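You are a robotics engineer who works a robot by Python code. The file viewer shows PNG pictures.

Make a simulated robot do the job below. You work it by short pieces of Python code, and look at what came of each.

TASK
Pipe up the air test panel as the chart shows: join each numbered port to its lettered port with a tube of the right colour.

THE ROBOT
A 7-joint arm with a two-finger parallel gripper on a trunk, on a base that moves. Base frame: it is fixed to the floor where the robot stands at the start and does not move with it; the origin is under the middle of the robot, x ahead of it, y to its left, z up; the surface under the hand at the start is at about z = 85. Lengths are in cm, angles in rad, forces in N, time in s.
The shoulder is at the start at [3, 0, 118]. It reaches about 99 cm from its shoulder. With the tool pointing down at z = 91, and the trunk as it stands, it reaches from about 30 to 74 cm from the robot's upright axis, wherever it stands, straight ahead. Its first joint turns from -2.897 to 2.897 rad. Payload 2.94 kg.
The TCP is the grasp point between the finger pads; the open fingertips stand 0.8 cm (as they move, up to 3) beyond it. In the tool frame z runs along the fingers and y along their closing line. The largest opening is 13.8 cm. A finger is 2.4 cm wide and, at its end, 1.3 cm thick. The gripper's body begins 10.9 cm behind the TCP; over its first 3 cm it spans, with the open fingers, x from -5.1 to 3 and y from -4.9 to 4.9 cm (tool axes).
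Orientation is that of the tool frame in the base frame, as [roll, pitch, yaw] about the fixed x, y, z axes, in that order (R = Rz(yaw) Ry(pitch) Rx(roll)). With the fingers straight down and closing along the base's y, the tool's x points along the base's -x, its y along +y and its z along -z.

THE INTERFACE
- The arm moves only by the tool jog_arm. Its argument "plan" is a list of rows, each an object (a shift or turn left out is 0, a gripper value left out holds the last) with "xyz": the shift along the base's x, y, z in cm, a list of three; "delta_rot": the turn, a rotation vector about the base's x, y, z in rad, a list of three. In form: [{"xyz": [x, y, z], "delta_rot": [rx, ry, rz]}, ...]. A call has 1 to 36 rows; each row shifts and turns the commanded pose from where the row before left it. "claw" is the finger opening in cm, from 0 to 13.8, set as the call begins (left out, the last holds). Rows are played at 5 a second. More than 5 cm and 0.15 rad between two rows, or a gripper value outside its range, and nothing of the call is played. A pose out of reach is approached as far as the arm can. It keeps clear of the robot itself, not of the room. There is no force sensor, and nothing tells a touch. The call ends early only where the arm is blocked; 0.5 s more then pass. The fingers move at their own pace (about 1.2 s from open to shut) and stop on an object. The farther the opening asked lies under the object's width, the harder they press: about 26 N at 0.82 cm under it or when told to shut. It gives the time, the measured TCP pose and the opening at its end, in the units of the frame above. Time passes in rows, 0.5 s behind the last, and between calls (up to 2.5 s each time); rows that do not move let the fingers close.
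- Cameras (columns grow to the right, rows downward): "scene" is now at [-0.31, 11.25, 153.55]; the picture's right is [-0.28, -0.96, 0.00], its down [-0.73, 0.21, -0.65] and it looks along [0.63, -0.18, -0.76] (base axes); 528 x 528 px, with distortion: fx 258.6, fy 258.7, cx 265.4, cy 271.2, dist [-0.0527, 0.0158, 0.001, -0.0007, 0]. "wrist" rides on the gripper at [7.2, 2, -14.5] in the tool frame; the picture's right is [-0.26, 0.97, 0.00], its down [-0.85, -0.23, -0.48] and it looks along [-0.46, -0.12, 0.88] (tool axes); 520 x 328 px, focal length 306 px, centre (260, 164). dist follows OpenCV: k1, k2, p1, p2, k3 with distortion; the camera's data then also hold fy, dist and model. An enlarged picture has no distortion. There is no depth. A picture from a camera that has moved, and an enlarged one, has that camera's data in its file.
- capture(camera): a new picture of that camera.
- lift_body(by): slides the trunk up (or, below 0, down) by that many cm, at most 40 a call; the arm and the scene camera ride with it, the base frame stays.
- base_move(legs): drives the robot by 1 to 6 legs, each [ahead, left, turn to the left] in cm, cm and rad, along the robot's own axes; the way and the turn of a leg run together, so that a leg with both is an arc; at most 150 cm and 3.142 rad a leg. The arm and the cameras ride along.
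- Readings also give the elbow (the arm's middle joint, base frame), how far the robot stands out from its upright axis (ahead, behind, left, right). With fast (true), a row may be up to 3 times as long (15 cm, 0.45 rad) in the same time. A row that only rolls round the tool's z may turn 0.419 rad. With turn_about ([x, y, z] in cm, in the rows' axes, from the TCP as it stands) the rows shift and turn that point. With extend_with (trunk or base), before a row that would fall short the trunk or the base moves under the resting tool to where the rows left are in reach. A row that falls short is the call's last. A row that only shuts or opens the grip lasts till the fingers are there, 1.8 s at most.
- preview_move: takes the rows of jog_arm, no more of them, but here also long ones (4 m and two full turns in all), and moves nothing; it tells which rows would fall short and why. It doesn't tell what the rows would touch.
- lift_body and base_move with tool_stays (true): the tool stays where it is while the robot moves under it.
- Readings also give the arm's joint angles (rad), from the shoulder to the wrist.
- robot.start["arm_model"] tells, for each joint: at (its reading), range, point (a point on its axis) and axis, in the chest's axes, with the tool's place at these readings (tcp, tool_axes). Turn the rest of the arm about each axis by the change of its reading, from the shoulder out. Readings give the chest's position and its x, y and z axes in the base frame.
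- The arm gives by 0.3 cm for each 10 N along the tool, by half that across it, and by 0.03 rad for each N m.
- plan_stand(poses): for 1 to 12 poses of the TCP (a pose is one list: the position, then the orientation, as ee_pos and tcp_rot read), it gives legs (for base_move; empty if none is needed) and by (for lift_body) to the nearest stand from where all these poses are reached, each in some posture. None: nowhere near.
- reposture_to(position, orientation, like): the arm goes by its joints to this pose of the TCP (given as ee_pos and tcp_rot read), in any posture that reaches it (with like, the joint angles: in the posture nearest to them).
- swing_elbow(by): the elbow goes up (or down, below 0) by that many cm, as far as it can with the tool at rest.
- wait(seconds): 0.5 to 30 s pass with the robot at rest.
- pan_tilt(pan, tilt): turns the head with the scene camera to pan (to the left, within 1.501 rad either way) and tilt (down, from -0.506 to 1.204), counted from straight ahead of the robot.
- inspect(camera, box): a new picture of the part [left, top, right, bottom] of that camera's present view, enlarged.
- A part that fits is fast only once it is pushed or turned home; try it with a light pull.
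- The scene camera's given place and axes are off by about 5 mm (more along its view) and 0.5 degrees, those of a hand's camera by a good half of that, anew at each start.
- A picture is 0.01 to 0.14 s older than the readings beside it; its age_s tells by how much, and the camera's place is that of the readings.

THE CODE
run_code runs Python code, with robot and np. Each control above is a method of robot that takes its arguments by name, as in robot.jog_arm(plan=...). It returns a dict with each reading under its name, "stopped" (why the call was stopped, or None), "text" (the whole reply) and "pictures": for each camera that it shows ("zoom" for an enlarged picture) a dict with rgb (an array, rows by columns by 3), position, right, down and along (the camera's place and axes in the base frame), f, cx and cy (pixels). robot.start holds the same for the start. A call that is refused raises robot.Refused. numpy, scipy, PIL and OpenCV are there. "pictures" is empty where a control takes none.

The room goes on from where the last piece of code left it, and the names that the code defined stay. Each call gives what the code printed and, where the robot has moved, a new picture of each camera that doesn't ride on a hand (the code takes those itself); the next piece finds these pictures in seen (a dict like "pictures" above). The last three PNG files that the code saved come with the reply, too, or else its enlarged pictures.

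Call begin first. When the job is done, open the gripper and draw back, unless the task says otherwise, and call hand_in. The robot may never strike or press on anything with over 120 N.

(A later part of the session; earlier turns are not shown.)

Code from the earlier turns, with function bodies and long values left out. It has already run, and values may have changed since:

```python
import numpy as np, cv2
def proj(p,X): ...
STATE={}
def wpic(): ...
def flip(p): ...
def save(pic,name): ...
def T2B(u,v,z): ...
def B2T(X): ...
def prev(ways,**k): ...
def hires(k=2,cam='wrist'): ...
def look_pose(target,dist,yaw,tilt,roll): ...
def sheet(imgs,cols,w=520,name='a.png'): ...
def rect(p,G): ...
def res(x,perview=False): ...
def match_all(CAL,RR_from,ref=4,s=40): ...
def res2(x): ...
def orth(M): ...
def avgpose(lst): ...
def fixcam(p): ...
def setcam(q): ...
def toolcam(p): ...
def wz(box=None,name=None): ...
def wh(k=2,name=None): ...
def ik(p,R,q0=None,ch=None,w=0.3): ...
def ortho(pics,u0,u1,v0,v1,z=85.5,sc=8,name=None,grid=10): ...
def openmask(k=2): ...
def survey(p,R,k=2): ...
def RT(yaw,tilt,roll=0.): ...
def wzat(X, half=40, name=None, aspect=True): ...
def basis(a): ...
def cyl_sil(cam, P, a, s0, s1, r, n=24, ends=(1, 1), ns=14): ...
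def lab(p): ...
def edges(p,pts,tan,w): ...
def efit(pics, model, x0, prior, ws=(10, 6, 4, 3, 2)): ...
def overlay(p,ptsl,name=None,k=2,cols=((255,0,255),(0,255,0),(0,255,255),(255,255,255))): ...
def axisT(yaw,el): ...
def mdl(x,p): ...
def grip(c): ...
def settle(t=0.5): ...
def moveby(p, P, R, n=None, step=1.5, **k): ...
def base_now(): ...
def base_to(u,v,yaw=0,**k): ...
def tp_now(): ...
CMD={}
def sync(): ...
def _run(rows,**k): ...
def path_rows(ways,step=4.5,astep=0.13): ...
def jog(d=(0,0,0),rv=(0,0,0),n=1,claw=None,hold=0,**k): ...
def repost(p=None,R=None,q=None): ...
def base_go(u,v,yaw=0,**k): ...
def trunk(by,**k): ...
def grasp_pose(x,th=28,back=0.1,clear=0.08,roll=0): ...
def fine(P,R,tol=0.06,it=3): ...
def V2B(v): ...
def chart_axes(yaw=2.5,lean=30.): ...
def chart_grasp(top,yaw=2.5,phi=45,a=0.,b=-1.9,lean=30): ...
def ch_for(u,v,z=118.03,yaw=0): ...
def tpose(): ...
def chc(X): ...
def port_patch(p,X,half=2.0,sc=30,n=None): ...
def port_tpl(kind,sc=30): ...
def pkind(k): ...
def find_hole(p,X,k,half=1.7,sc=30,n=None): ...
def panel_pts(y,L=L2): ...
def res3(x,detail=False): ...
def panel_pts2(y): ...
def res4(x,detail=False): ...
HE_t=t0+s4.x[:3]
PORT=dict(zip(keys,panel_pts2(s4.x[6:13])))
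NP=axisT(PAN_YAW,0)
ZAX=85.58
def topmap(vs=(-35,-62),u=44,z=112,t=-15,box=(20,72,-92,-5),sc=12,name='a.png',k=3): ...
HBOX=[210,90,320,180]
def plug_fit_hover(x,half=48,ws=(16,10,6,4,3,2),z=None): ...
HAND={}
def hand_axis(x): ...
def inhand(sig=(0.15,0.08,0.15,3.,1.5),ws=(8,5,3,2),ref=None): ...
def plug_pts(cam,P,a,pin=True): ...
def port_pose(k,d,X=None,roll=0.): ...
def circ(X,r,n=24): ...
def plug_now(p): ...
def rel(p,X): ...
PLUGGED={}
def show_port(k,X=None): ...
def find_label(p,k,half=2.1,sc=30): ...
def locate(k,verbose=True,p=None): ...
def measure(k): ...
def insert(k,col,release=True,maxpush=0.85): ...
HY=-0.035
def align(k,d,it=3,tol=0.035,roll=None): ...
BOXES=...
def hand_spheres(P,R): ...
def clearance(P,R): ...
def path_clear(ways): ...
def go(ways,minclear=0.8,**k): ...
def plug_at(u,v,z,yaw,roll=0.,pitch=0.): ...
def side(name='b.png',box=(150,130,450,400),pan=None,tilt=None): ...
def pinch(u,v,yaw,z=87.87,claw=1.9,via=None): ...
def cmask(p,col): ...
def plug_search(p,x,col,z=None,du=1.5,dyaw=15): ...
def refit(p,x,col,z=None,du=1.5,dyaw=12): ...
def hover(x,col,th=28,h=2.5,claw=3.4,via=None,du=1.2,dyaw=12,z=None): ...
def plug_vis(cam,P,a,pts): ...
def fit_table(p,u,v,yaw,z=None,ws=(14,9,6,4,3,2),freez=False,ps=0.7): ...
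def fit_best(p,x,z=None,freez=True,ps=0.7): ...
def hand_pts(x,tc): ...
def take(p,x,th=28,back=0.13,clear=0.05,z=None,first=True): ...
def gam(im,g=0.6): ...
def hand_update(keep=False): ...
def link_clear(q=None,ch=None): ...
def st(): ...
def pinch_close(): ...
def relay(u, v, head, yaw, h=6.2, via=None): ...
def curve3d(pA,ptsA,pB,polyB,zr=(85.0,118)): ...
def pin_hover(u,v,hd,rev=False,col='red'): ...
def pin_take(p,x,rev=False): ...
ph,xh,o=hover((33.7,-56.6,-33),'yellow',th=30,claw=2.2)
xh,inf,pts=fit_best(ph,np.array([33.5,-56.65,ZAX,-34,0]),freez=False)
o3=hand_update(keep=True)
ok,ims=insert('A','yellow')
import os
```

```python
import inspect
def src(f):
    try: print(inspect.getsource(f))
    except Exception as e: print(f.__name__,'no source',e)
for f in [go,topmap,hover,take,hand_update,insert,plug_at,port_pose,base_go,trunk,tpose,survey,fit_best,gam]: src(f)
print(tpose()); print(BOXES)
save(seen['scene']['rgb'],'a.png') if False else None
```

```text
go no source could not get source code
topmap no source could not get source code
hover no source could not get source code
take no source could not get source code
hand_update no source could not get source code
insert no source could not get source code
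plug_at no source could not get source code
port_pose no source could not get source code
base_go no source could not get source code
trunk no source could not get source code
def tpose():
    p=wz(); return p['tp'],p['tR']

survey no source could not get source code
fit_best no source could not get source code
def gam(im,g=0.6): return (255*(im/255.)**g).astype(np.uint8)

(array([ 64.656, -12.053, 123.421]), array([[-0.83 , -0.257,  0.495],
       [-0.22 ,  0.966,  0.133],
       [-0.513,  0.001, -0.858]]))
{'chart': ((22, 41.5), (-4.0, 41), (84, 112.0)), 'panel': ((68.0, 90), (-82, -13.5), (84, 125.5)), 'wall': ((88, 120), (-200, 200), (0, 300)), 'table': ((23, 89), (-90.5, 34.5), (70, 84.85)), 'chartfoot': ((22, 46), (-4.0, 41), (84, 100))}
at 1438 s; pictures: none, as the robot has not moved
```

```python
import re,glob
libs=sorted(glob.glob('lib*.py'),key=lambda s:int(re.findall(r'\d+',s)[0]) if re.findall(r'\d+',s) else 0)
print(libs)
def showdef(name):
    last=None
    for f in libs:
        t=open(f).read()
        for m in re.finditer(r'^def %s\(.*?(?=^\S|\Z)'%name,t,flags=re.S|re.M):
            # extend: body
            s=m.start(); lines=t[s:].split('\n'); out=[lines[0]]
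            for l in lines[1:]:
                if l and not l[0].isspace(): break
                out.append(l)
            last=(f,'\n'.join(out))
    print('#',last[0] if last else None); print(last[1] if last else name+' not found')
for n in ['go','topmap','hover','take','hand_update','insert','plug_at','port_pose','base_go','trunk','survey','fit_best']: showdef(n)
```

```text
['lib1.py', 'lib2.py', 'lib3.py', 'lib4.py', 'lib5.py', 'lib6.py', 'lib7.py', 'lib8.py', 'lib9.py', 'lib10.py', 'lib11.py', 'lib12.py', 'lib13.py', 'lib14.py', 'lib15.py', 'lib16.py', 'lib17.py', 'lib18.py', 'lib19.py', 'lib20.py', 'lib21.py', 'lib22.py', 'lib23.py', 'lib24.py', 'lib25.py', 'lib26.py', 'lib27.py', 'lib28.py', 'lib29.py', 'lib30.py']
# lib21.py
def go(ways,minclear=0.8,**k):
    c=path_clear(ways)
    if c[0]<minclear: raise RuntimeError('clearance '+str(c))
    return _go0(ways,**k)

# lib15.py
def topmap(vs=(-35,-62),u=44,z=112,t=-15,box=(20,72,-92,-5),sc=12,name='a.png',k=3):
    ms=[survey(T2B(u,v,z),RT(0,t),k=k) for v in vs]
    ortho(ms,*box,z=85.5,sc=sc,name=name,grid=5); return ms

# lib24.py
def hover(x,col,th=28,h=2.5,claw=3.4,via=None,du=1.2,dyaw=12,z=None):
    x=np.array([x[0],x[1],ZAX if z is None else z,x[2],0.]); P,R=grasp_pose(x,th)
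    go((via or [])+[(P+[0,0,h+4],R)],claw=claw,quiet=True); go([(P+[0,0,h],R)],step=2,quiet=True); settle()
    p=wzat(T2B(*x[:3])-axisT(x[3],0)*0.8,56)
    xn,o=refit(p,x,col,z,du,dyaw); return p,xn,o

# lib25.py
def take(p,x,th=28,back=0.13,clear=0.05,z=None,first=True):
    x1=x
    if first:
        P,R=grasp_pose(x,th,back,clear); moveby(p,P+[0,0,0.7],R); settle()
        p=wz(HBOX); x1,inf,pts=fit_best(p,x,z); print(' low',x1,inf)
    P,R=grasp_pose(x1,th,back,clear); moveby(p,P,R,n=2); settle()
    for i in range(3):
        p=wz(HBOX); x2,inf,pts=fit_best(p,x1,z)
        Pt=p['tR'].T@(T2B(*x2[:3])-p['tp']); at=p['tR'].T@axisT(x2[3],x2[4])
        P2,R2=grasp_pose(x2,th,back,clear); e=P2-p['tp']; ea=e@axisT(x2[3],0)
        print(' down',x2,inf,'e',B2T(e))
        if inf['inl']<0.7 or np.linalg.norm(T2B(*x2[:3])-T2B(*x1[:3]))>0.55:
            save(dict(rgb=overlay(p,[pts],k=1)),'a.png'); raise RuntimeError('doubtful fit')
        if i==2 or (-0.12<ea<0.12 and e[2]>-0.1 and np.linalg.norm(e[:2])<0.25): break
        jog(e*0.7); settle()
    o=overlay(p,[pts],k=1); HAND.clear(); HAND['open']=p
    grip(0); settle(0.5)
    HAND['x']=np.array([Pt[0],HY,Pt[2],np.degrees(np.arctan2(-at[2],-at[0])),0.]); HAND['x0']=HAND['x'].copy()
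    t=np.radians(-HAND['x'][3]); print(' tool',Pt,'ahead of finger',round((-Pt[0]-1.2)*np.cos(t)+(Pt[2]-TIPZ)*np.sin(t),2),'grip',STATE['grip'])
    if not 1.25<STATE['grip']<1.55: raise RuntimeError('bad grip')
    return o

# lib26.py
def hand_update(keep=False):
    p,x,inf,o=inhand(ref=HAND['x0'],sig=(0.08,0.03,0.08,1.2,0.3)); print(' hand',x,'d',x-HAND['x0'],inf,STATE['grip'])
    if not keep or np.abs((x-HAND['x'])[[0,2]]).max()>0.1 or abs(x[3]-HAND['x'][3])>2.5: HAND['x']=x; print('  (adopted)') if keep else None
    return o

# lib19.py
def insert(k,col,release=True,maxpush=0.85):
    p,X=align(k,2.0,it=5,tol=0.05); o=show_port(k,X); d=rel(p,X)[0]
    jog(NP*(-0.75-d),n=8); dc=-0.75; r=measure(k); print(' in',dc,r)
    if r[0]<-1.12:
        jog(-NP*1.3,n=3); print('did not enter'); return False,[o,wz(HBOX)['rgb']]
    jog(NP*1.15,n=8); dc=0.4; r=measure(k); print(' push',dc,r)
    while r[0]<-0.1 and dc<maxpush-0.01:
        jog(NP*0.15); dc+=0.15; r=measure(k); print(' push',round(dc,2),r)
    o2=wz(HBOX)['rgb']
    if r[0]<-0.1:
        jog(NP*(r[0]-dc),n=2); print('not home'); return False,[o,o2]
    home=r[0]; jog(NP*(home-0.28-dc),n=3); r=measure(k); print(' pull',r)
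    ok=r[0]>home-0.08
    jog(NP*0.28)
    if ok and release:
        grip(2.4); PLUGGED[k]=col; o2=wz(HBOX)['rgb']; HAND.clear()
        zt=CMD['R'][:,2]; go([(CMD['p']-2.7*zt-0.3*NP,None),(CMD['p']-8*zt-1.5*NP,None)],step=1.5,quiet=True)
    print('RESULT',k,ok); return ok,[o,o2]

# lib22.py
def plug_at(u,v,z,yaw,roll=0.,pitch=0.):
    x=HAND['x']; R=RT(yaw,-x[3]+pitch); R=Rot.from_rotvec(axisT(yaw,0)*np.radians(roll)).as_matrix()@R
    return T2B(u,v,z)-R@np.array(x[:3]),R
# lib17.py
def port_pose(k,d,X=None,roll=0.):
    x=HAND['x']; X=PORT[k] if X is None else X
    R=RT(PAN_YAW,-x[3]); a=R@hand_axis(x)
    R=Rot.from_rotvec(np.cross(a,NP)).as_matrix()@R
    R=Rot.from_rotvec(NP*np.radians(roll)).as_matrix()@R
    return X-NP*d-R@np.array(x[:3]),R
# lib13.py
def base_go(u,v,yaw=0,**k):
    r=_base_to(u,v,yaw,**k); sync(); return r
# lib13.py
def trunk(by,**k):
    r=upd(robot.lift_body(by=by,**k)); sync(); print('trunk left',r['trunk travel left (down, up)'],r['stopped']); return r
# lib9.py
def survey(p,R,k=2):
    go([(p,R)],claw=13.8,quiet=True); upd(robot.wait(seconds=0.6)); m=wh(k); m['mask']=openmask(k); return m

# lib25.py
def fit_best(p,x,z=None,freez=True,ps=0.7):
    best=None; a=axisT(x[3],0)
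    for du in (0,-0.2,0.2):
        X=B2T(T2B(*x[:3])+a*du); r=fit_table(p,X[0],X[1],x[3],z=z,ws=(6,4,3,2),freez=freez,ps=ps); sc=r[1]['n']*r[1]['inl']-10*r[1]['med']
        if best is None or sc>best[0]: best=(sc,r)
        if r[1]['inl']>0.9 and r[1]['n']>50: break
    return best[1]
at 1438 s; pictures: none, as the robot has not moved
```

```python
go([(T2B(50,-28,124),RT(0,15))],quiet=True)
go([(T2B(40,-35,122),RT(0,0))],quiet=True)
base_go(-10,-62); print(B2T(CMD['p']))
trunk(-8)
ms=topmap(vs=(-58,-78),u=42,z=112,t=-15,box=(20,72,-95,-35),sc=12)
save(ms[1],'b.png')
```

```text
base [-10.24 -63.01  -0.31] None tcp [ 37.915 -67.631 121.95 ]
[ 37.951 -67.797 121.953]
trunk left [-30.2, 15.2] None
at 1450 s; pictures: scene, a.png, b.png
```

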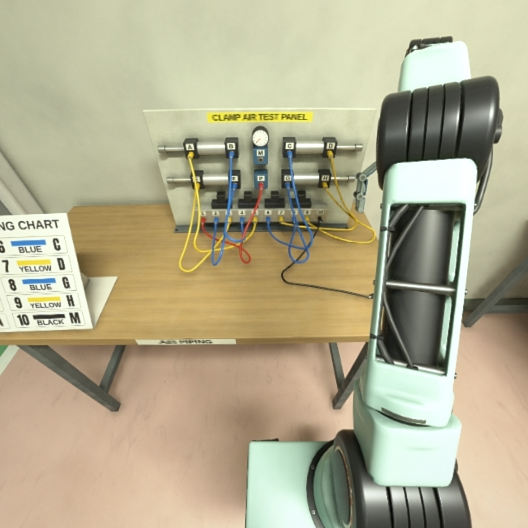

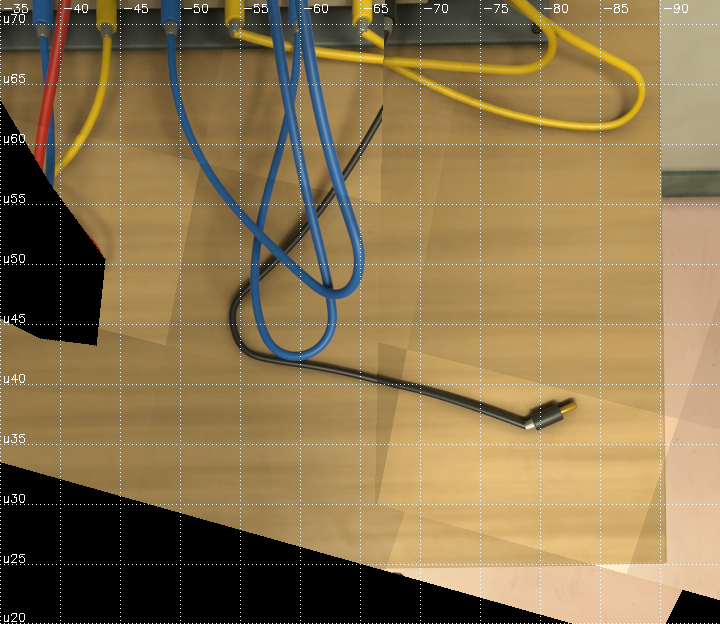

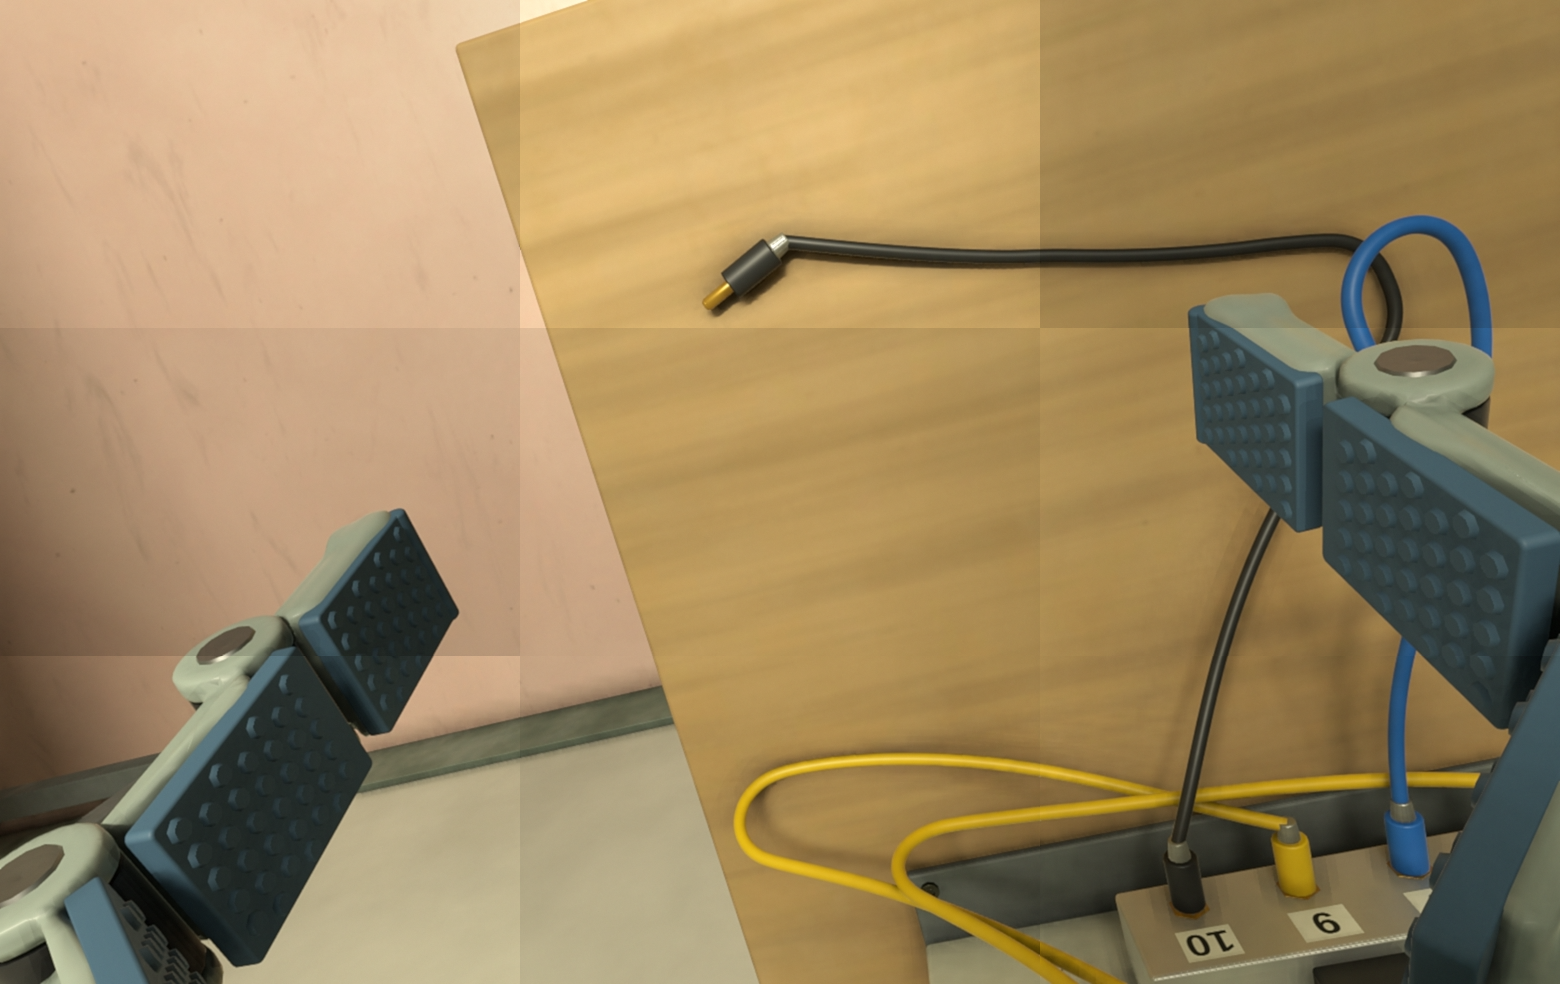

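```python
trunk(-3)
base_go(-10,-58)
ph,xh,o=hover((37.9,-81.7,-65),'black',th=28,claw=3.4,via=[(T2B(36,-80,104),RT(-50,20))])
print(xh,ph.get('good'))
x2,inf,pts=fit_best(ph,np.array([37.9,-81.7,ZAX,-65,0.]),freez=False); print(x2,inf)
sheet([gam(o),gam(overlay(ph,[pts],k=1))],2,760,'a.png')
```

```text
trunk left [-27.2, 18.2] None
base [-10.25 -57.55  -0.19] None tcp [ 41.847 -72.858 109.08 ]
fit [ 37.69  -81.607  85.58  -59.621] search 0.38 {'n': 32, 'inl': 0.53, 'med': 0.84}
[ 37.69  -81.607  85.58  -59.621  -0.   ] False
[ 37.66  -81.619  85.58  -66.951  -0.   ] {'n': 62, 'inl': 0.81, 'med': 0.48}
at 1458 s; pictures: scene, a.png
```

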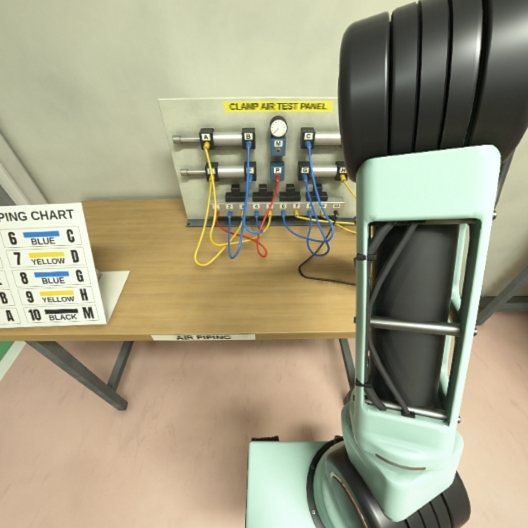

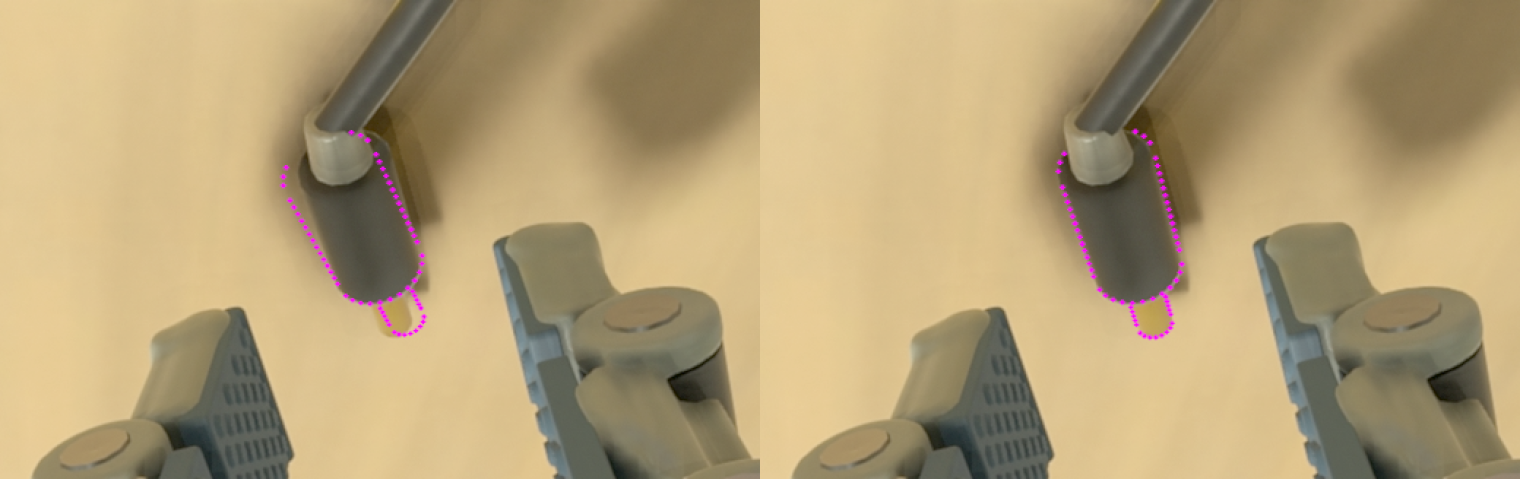

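```python
o=take(ph,x2,th=28)
print(HAND['x'],HE_t)
o2=wz(HBOX)['rgb']
sheet([gam(o),gam(o2)],2,760,'a.png')
```

```text
low [ 37.742 -81.902  85.526 -66.432  -0.227] {'n': 61, 'inl': 0.77, 'med': 0.33}
 down [ 37.691 -81.919  85.466 -66.43   -0.341] {'n': 57, 'inl': 0.79, 'med': 0.22} e [-0.005  0.048 -0.16 ]
 down [ 37.686 -81.914  85.471 -66.427  -0.34 ] {'n': 58, 'inl': 0.79, 'med': 0.25} e [-0.006  0.049 -0.158]
 down [ 37.722 -81.847  85.48  -66.474  -0.422] {'n': 58, 'inl': 0.76, 'med': 0.22} e [-0.008  0.057 -0.156]
 tool [-0.961  0.009  3.526] ahead of finger 0.07 grip 1.42
[ -0.961  -0.035   3.526 -28.555   0.   ] [  7.23    1.778 -13.701]
at 1463 s; pictures: scene, a.png
```

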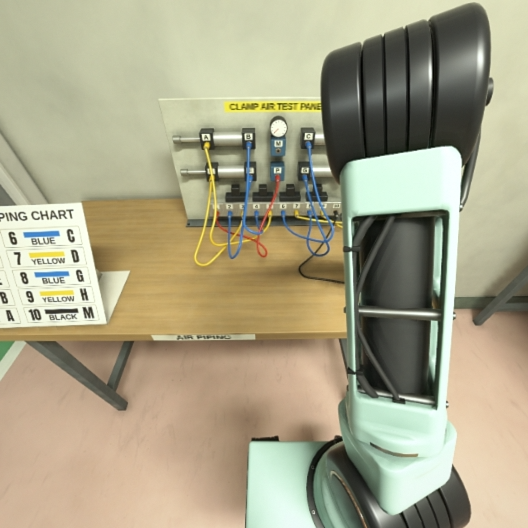

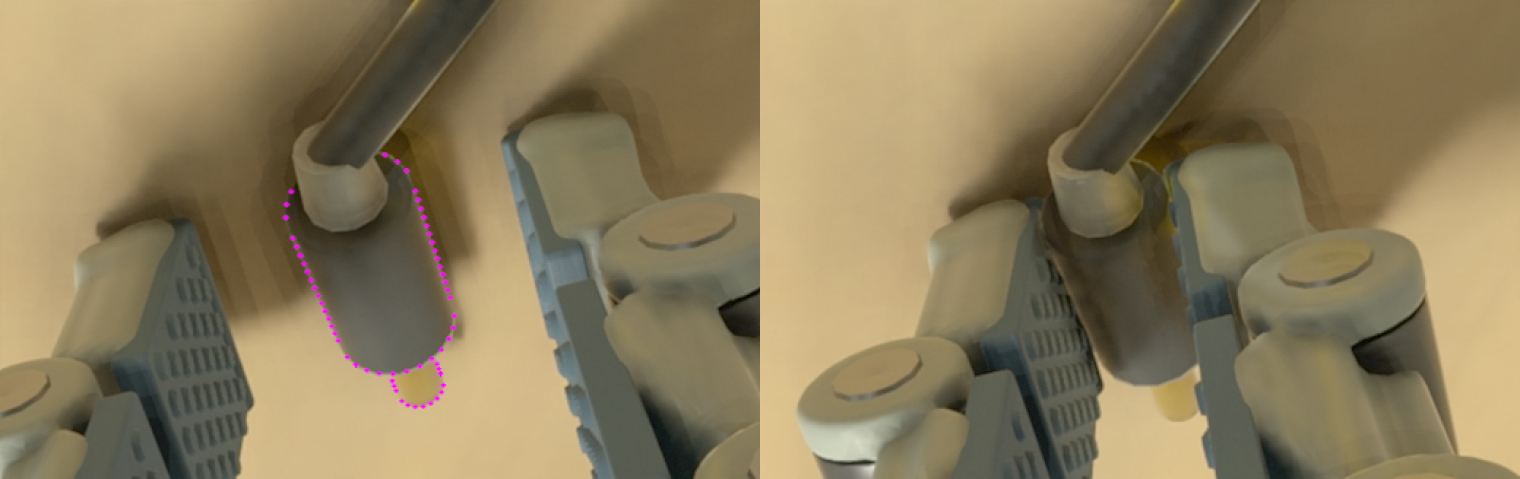

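```python
x=HAND['x'].copy(); d=HE_t-x[:3]; d/=np.linalg.norm(d); x[:3]+=0.1*d; x[1]=HY; HAND['x']=x; HAND['x0']=x.copy(); print(x)
jog((0,0,2.5),n=3); settle()
print(STATE['grip'])
o=hand_update(keep=True)
print(HAND['x'])
sheet([gam(o),gam(wz(HBOX)['rgb'])],2,760,'a.png')
```

```text
[ -0.918  -0.035   3.436 -28.555   0.   ]
1.42
 hand [ -1.002  -0.04    3.334 -27.887   0.067] d [-0.084 -0.005 -0.101  0.669  0.067] {'n': 25, 'inl': 0.88, 'med': 0.6} 1.42
  (adopted)
[ -1.002  -0.04    3.334 -27.887   0.067]
at 1465 s; pictures: scene, a.png
```

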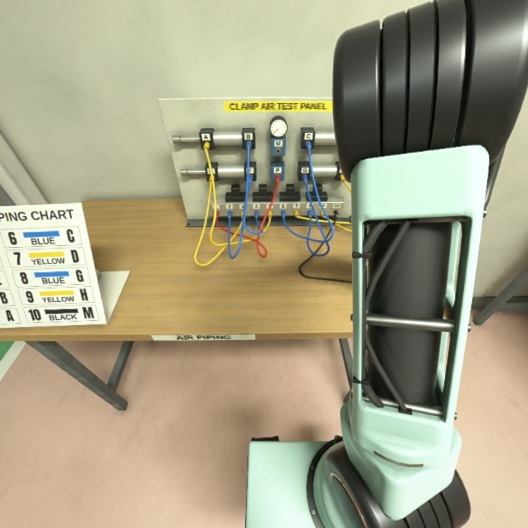

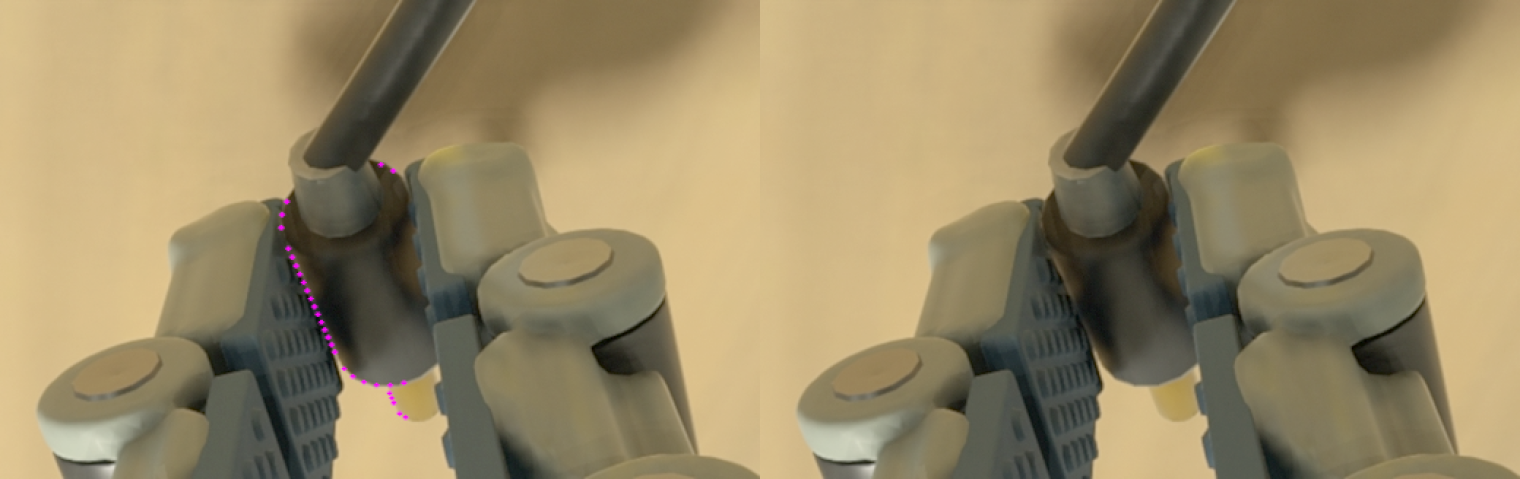

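```python
HAND['roll']=0.
go([plug_at(33,-83,91,-48),plug_at(29,-84,95,-25)],step=2,quiet=True); settle(); print(STATE['grip'],STATE.get('q'))
trunk(8,tool_stays=True)
go([plug_at(30,-82,104,-12)],step=2,quiet=True); settle(); print(STATE['grip'])
p=wh(1); save(flip(p),'a.png') if isinstance(flip(p),dict) else save(dict(rgb=flip(p)),'a.png')
```

```text
1.42 [-0.115, -0.106, -0.794, 2.344, 0.113, 0.401, -0.351]
trunk left [-35.4, 9.9] None
1.42
at 1472 s; pictures: scene, a.png
```

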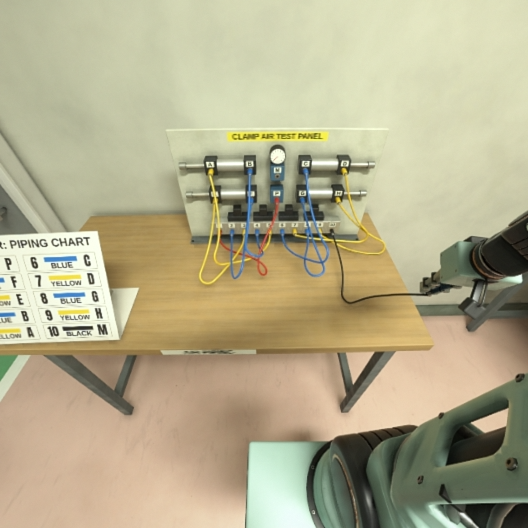

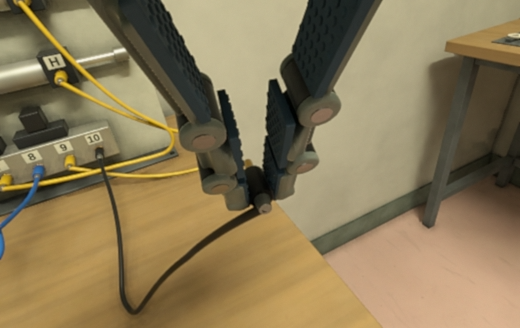

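```python
go([plug_at(38,-79,114,0),plug_at(47,-72,117,0)],step=2,quiet=True); settle(); print(STATE['grip'],STATE.get('q'))
p=wh(1); save(dict(rgb=flip(p)) if not isinstance(flip(p),dict) else flip(p),'a.png')
side('b.png',(170,120,400,350),None,None) if False else None
```

```text
1.42 [-0.26, 0.11, -0.66, 1.735, 0.318, 0.883, -0.534]
at 1476 s; pictures: scene, a.png
```

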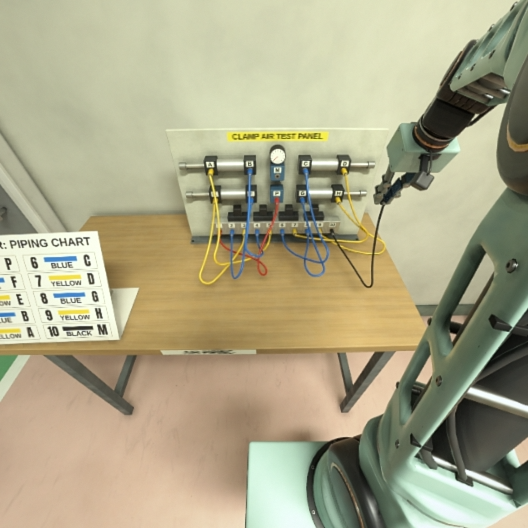

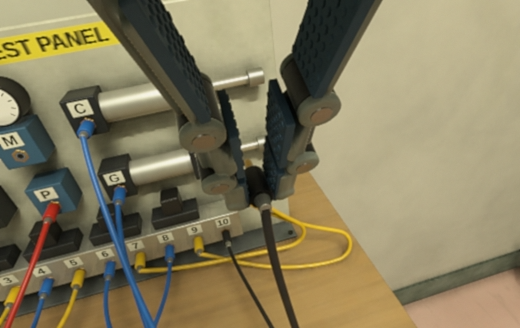

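```python
go([plug_at(54,-66,119,0),plug_at(57,-57,119,0),plug_at(59,-50,116,0),port_pose('M',6.0)],step=2,quiet=True); settle(); print(STATE['grip'],STATE.get('q'))
o=hand_update(keep=True)
p=wh(1); sheet([flip(p) if not isinstance(flip(p),dict) else flip(p)['rgb'],gam(o)],2,760,'a.png')
```

```text
1.42 [-0.546, 0.539, -0.565, 1.323, 0.302, 0.869, -0.045]
 hand [ -0.998  -0.052   3.357 -27.38   -0.103] d [-0.08  -0.017 -0.079  1.176 -0.103] {'n': 17, 'inl': 0.88, 'med': 0.33} 1.42
at 1481 s; pictures: scene, a.png
```

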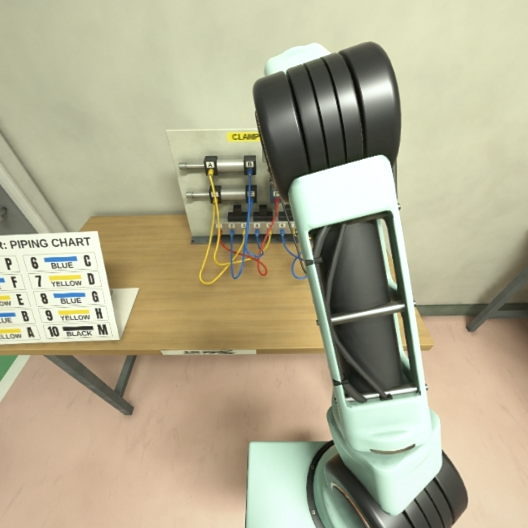

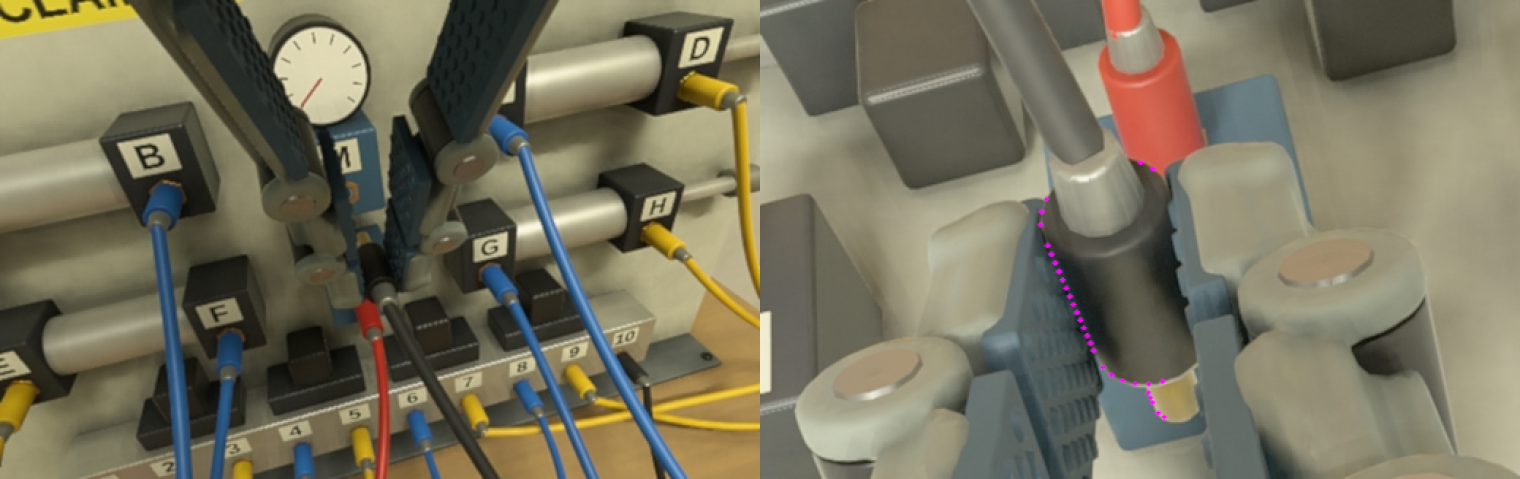

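```python
go([port_pose('M',4.0)],step=1.5,quiet=True)
ok,ims=insert('M','black')
sheet([gam(i) for i in ims],2,760,'a.png')
```

```text
aligned M it 4 feat 9 [-0.068  0.01  -0.023] [-1.98   0.001 -0.083 -0.108  0.203]
 in -0.75 [-0.854 -0.03  -0.193 -0.197 -0.171]
 push 0.4 [ 0.103 -0.033 -0.187 -0.109 -0.59 ]
 pull [ 0.106 -0.033 -0.175 -0.129  0.384]
RESULT M True
at 1496 s; pictures: scene, a.png
```

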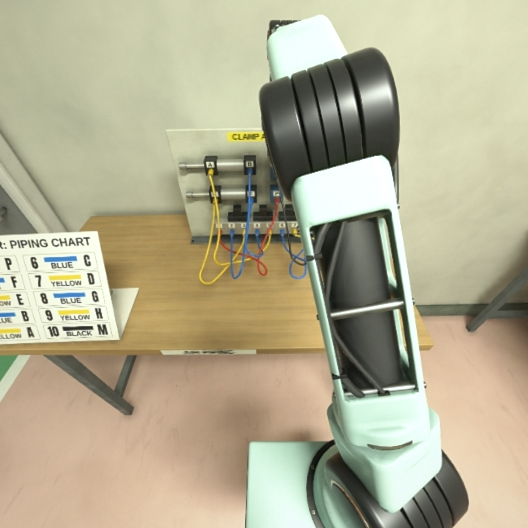

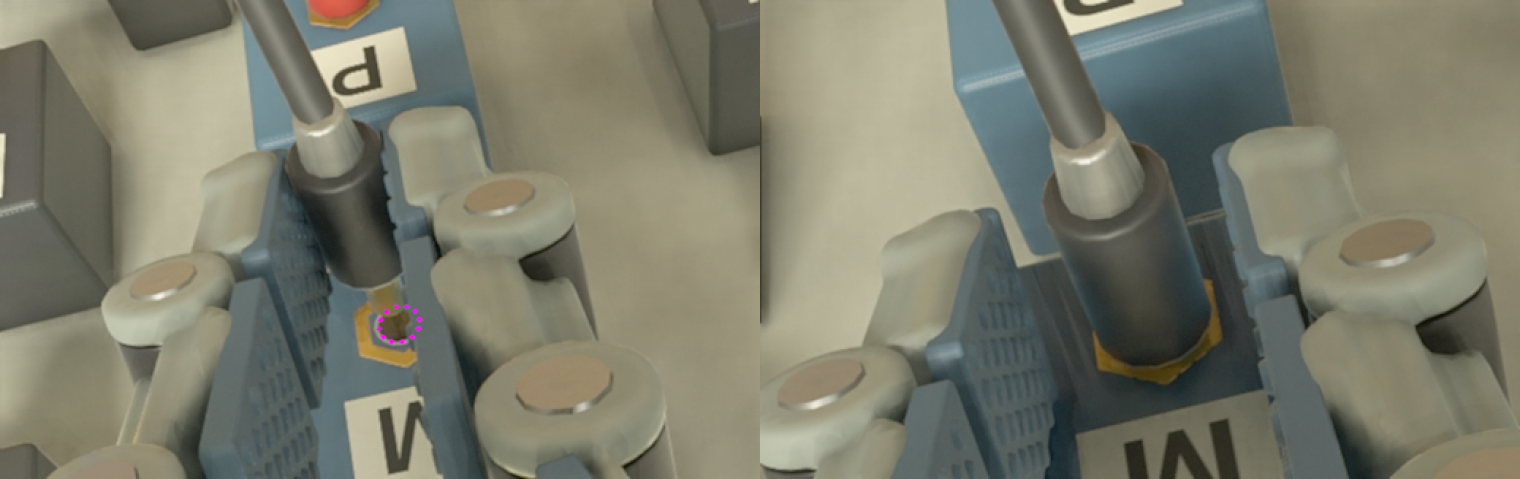

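```python
for n in ['side','wzat','sheet','flip','link_clear','ik','prev','repost','chart_grasp','chart_axes']: showdef(n)
go([(T2B(52,-48,128),RT(0,15))],quiet=True)
go([(T2B(42,-80,128),RT(-20,10))],quiet=True)
r=robot.inspect(camera='scene',box=[175,120,400,345]); save(dict(rgb=cv2.resize(r['pictures']['zoom']['rgb'],(1056,1056),interpolation=cv2.INTER_CUBIC)),'a.png')
```

```text
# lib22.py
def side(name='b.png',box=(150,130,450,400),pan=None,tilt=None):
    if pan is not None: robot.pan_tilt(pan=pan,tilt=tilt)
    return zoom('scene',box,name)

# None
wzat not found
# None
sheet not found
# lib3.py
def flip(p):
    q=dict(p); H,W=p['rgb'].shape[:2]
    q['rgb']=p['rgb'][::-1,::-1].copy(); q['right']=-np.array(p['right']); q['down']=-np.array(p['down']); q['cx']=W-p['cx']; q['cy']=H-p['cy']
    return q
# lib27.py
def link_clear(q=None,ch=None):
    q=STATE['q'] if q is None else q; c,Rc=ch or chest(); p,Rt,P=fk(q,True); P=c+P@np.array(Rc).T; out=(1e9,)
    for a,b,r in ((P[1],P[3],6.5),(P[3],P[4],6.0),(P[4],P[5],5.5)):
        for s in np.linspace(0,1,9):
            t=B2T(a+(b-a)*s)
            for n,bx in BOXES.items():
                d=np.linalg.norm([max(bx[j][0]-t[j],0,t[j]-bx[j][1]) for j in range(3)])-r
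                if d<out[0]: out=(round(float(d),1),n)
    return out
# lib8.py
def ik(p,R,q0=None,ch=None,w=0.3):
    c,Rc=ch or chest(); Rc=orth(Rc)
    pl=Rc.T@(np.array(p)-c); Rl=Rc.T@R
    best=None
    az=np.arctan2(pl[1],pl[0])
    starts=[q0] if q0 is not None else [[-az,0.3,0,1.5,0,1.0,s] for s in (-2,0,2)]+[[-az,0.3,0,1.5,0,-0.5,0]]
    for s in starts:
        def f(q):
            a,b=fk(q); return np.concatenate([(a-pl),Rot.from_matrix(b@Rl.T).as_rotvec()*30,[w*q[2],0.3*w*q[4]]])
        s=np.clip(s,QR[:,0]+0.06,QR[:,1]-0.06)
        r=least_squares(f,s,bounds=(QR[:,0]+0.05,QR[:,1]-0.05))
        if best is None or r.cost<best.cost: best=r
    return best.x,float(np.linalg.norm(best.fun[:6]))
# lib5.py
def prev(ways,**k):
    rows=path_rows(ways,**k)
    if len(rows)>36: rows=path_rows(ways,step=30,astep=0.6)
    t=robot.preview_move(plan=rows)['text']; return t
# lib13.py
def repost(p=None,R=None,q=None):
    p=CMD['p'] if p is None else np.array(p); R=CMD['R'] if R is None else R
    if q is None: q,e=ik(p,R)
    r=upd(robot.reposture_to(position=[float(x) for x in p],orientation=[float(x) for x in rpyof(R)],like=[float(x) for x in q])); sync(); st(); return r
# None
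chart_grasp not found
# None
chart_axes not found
at 1500 s; pictures: scene, a.png
```

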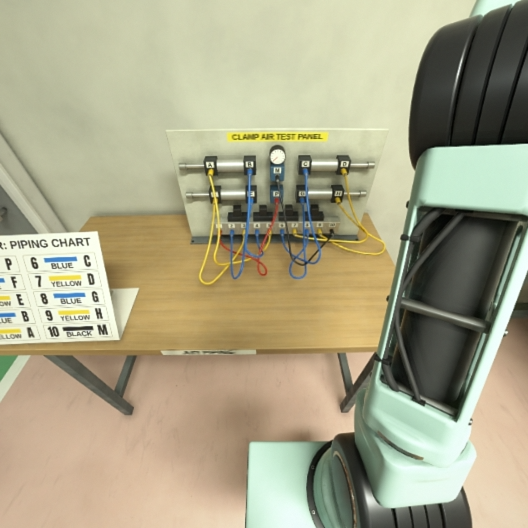

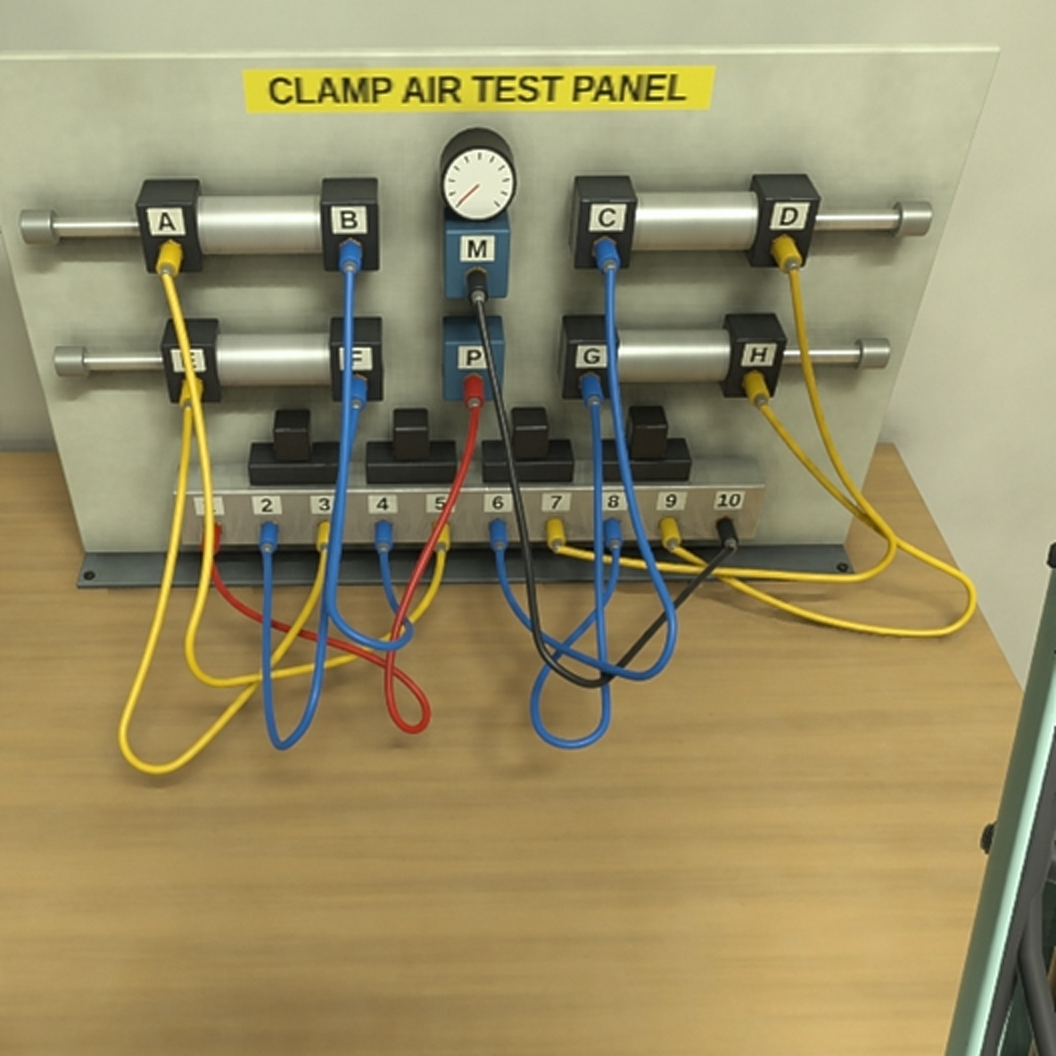

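```python
base_go(2,-48); trunk(8)
print(STATE['q'],B2T(CMD['p']))
for yaw,t in [(0,-15),(0,-25),(60,-10),(-60,-10),(90,-15),(-90,-15)]:
    R=RT(yaw,t); C=T2B(64,-47.8,143); P=C-R@HE_t
    q,e=ik(P,R,q0=STATE['q']); print(yaw,t,B2T(P),np.round(q,2),round(e,2),link_clear(q),clearance(P,R))
```

```text
base [  2.38 -47.85   0.21] None tcp [ 54.234 -69.639 127.95 ]
trunk left [-43.5, 1.9] None
[-0.073, 0.401, -0.787, 1.096, 0.333, 1.578, -0.278] [ 54.158 -69.62  135.927]
0 -15 [ 67.438 -49.578 127.895] [ 0.02  0.89 -0.01  0.44 -0.    1.96 -0.03] 5.04 (14.2, 'wall') (6.5, 'panel', 0)
0 -25 [ 64.763 -49.578 127.527] [ 0.02  0.82 -0.02  0.63 -0.    1.96 -0.03] 7.08 (14.5, 'wall') (5.7, 'panel', 0)
60 -10 [ 67.911 -44.583 128.252] [-0.14  0.94 -0.16  0.3  -0.02  1.96 -1.02] 2.09 (14.8, 'wall') (7.0, 'panel', 0)
-60 -10 [ 64.831 -52.795 128.252] [0.18 0.88 0.14 0.4  0.04 1.96 0.98] 0.35 (15.7, 'wall') (7.3, 'panel', 0)
90 -15 [ 65.778 -44.362 127.895] [-0.18  0.79 -0.02  0.59 -0.25  1.8  -1.46] 0.0 (16.7, 'wall') (6.8, 'panel', 0)
-90 -15 [ 62.222 -51.238 127.895] [0.19 0.61 0.01 0.9  0.25 1.67 1.41] 0.0 (20.3, 'wall') (8.1, 'panel', 0)
at 1504 s; pictures: scene
```

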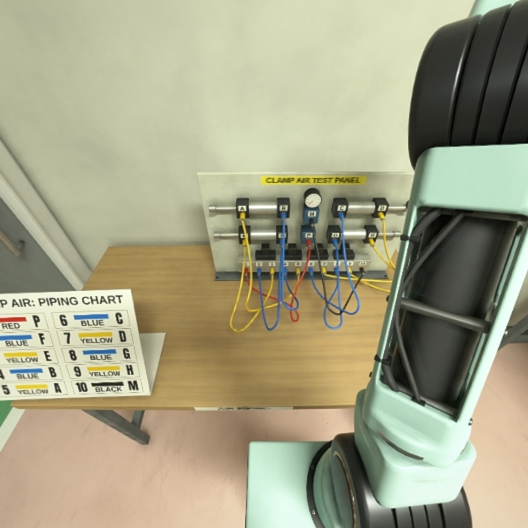

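```python
def camat(u,v,z,yaw,t):
    R=RT(yaw,t); return T2B(u,v,z)-R@HE_t,R
go([camat(62,-52,144,-50,0),camat(65.5,-52,143,-90,-15)],claw=13.8,quiet=True); settle()
m=wh(2); save(m,'b.png')
def portshots(keys,half=28):
    ims=[]
    for k in keys:
        p=wzat(PORT[k]-NP*1.2,half*2); im=gam(p['rgb'],0.8).copy()
        cv2.putText(im,k,(8,34),cv2.FONT_HERSHEY_SIMPLEX,1.2,(255,0,255),3); ims.append(im)
    return ims
sheet(portshots(['C','D','G','H','6','7','8','9','10'],27),3,520,'a.png')
```

```text
at 1508 s; pictures: scene, b.png, a.png
```

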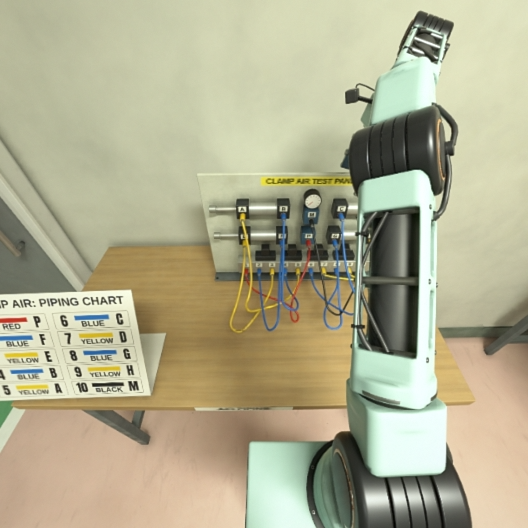

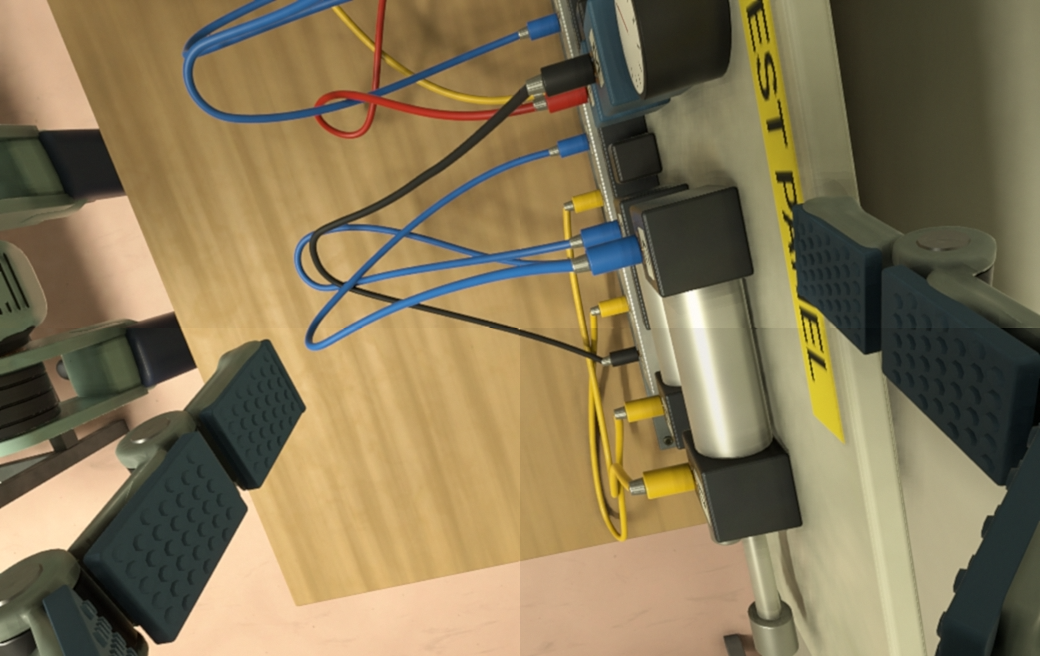

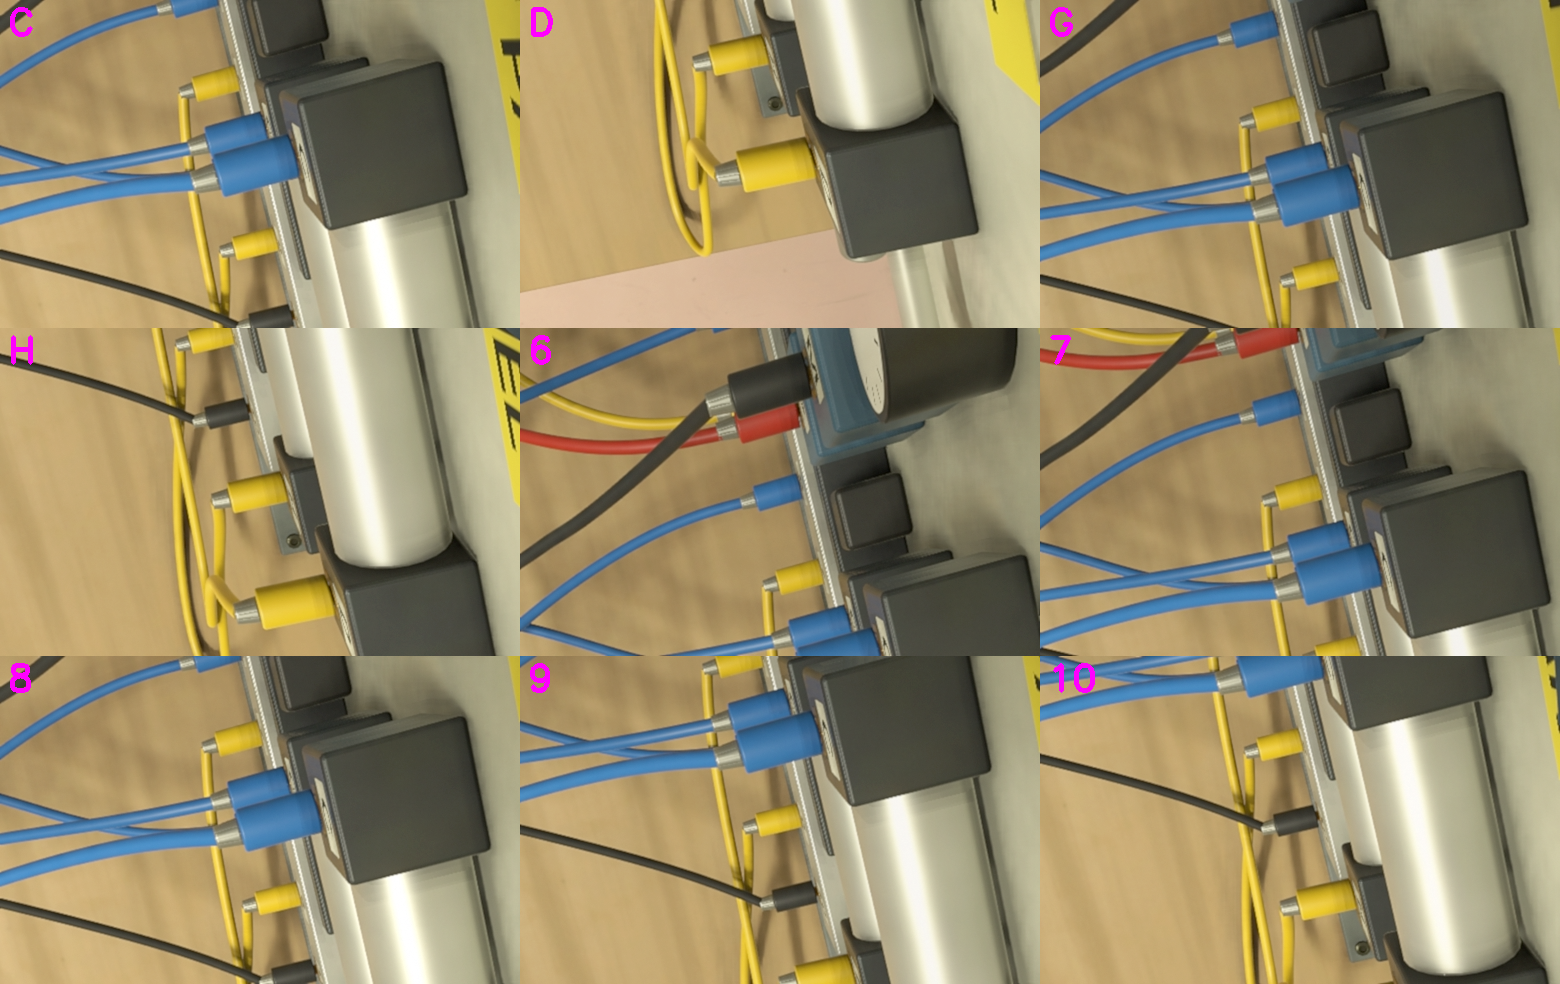

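```python
def portshots(keys,w=54):
    ims=[]
    for k in keys:
        p=wzat(PORT[k]-NP*1.0,w); im=gam(p['rgb'],0.8).copy(); 
        c=proj(p,PORT[k]); c=np.array(c).ravel()
        h=70; x0=int(np.clip(c[0]-h*1.6,0,520-2.6*h)); y0=int(np.clip(c[1]-h*0.85,0,328-1.7*h))
        im=cv2.resize(im[y0:y0+int(1.7*h),x0:x0+int(2.6*h)],(390,255),interpolation=cv2.INTER_CUBIC)
        cv2.putText(im,k,(8,34),cv2.FONT_HERSHEY_SIMPLEX,1.2,(255,0,255),3); ims.append(im)
    return ims
go([camat(65.5,-40,143,-90,-15)],quiet=True); settle()
A=portshots(['M','P','8','G','C','6','7','9'],27)
go([camat(65.5,-29,143,-90,-20)],quiet=True); settle()
A+=portshots(['B','F','5','4'],27)
m=wh(2); save(m,'b.png')
go([camat(65.5,-19,143,-90,-20)],quiet=True); settle()
A+=portshots(['A','E','1','2','3','B','F','5'],27)
m=wh(2); save(m,'c.png')
sheet(A,4,390,'a.png')
```

```text
at 1513 s; pictures: scene, b.png, c.png, a.png
```

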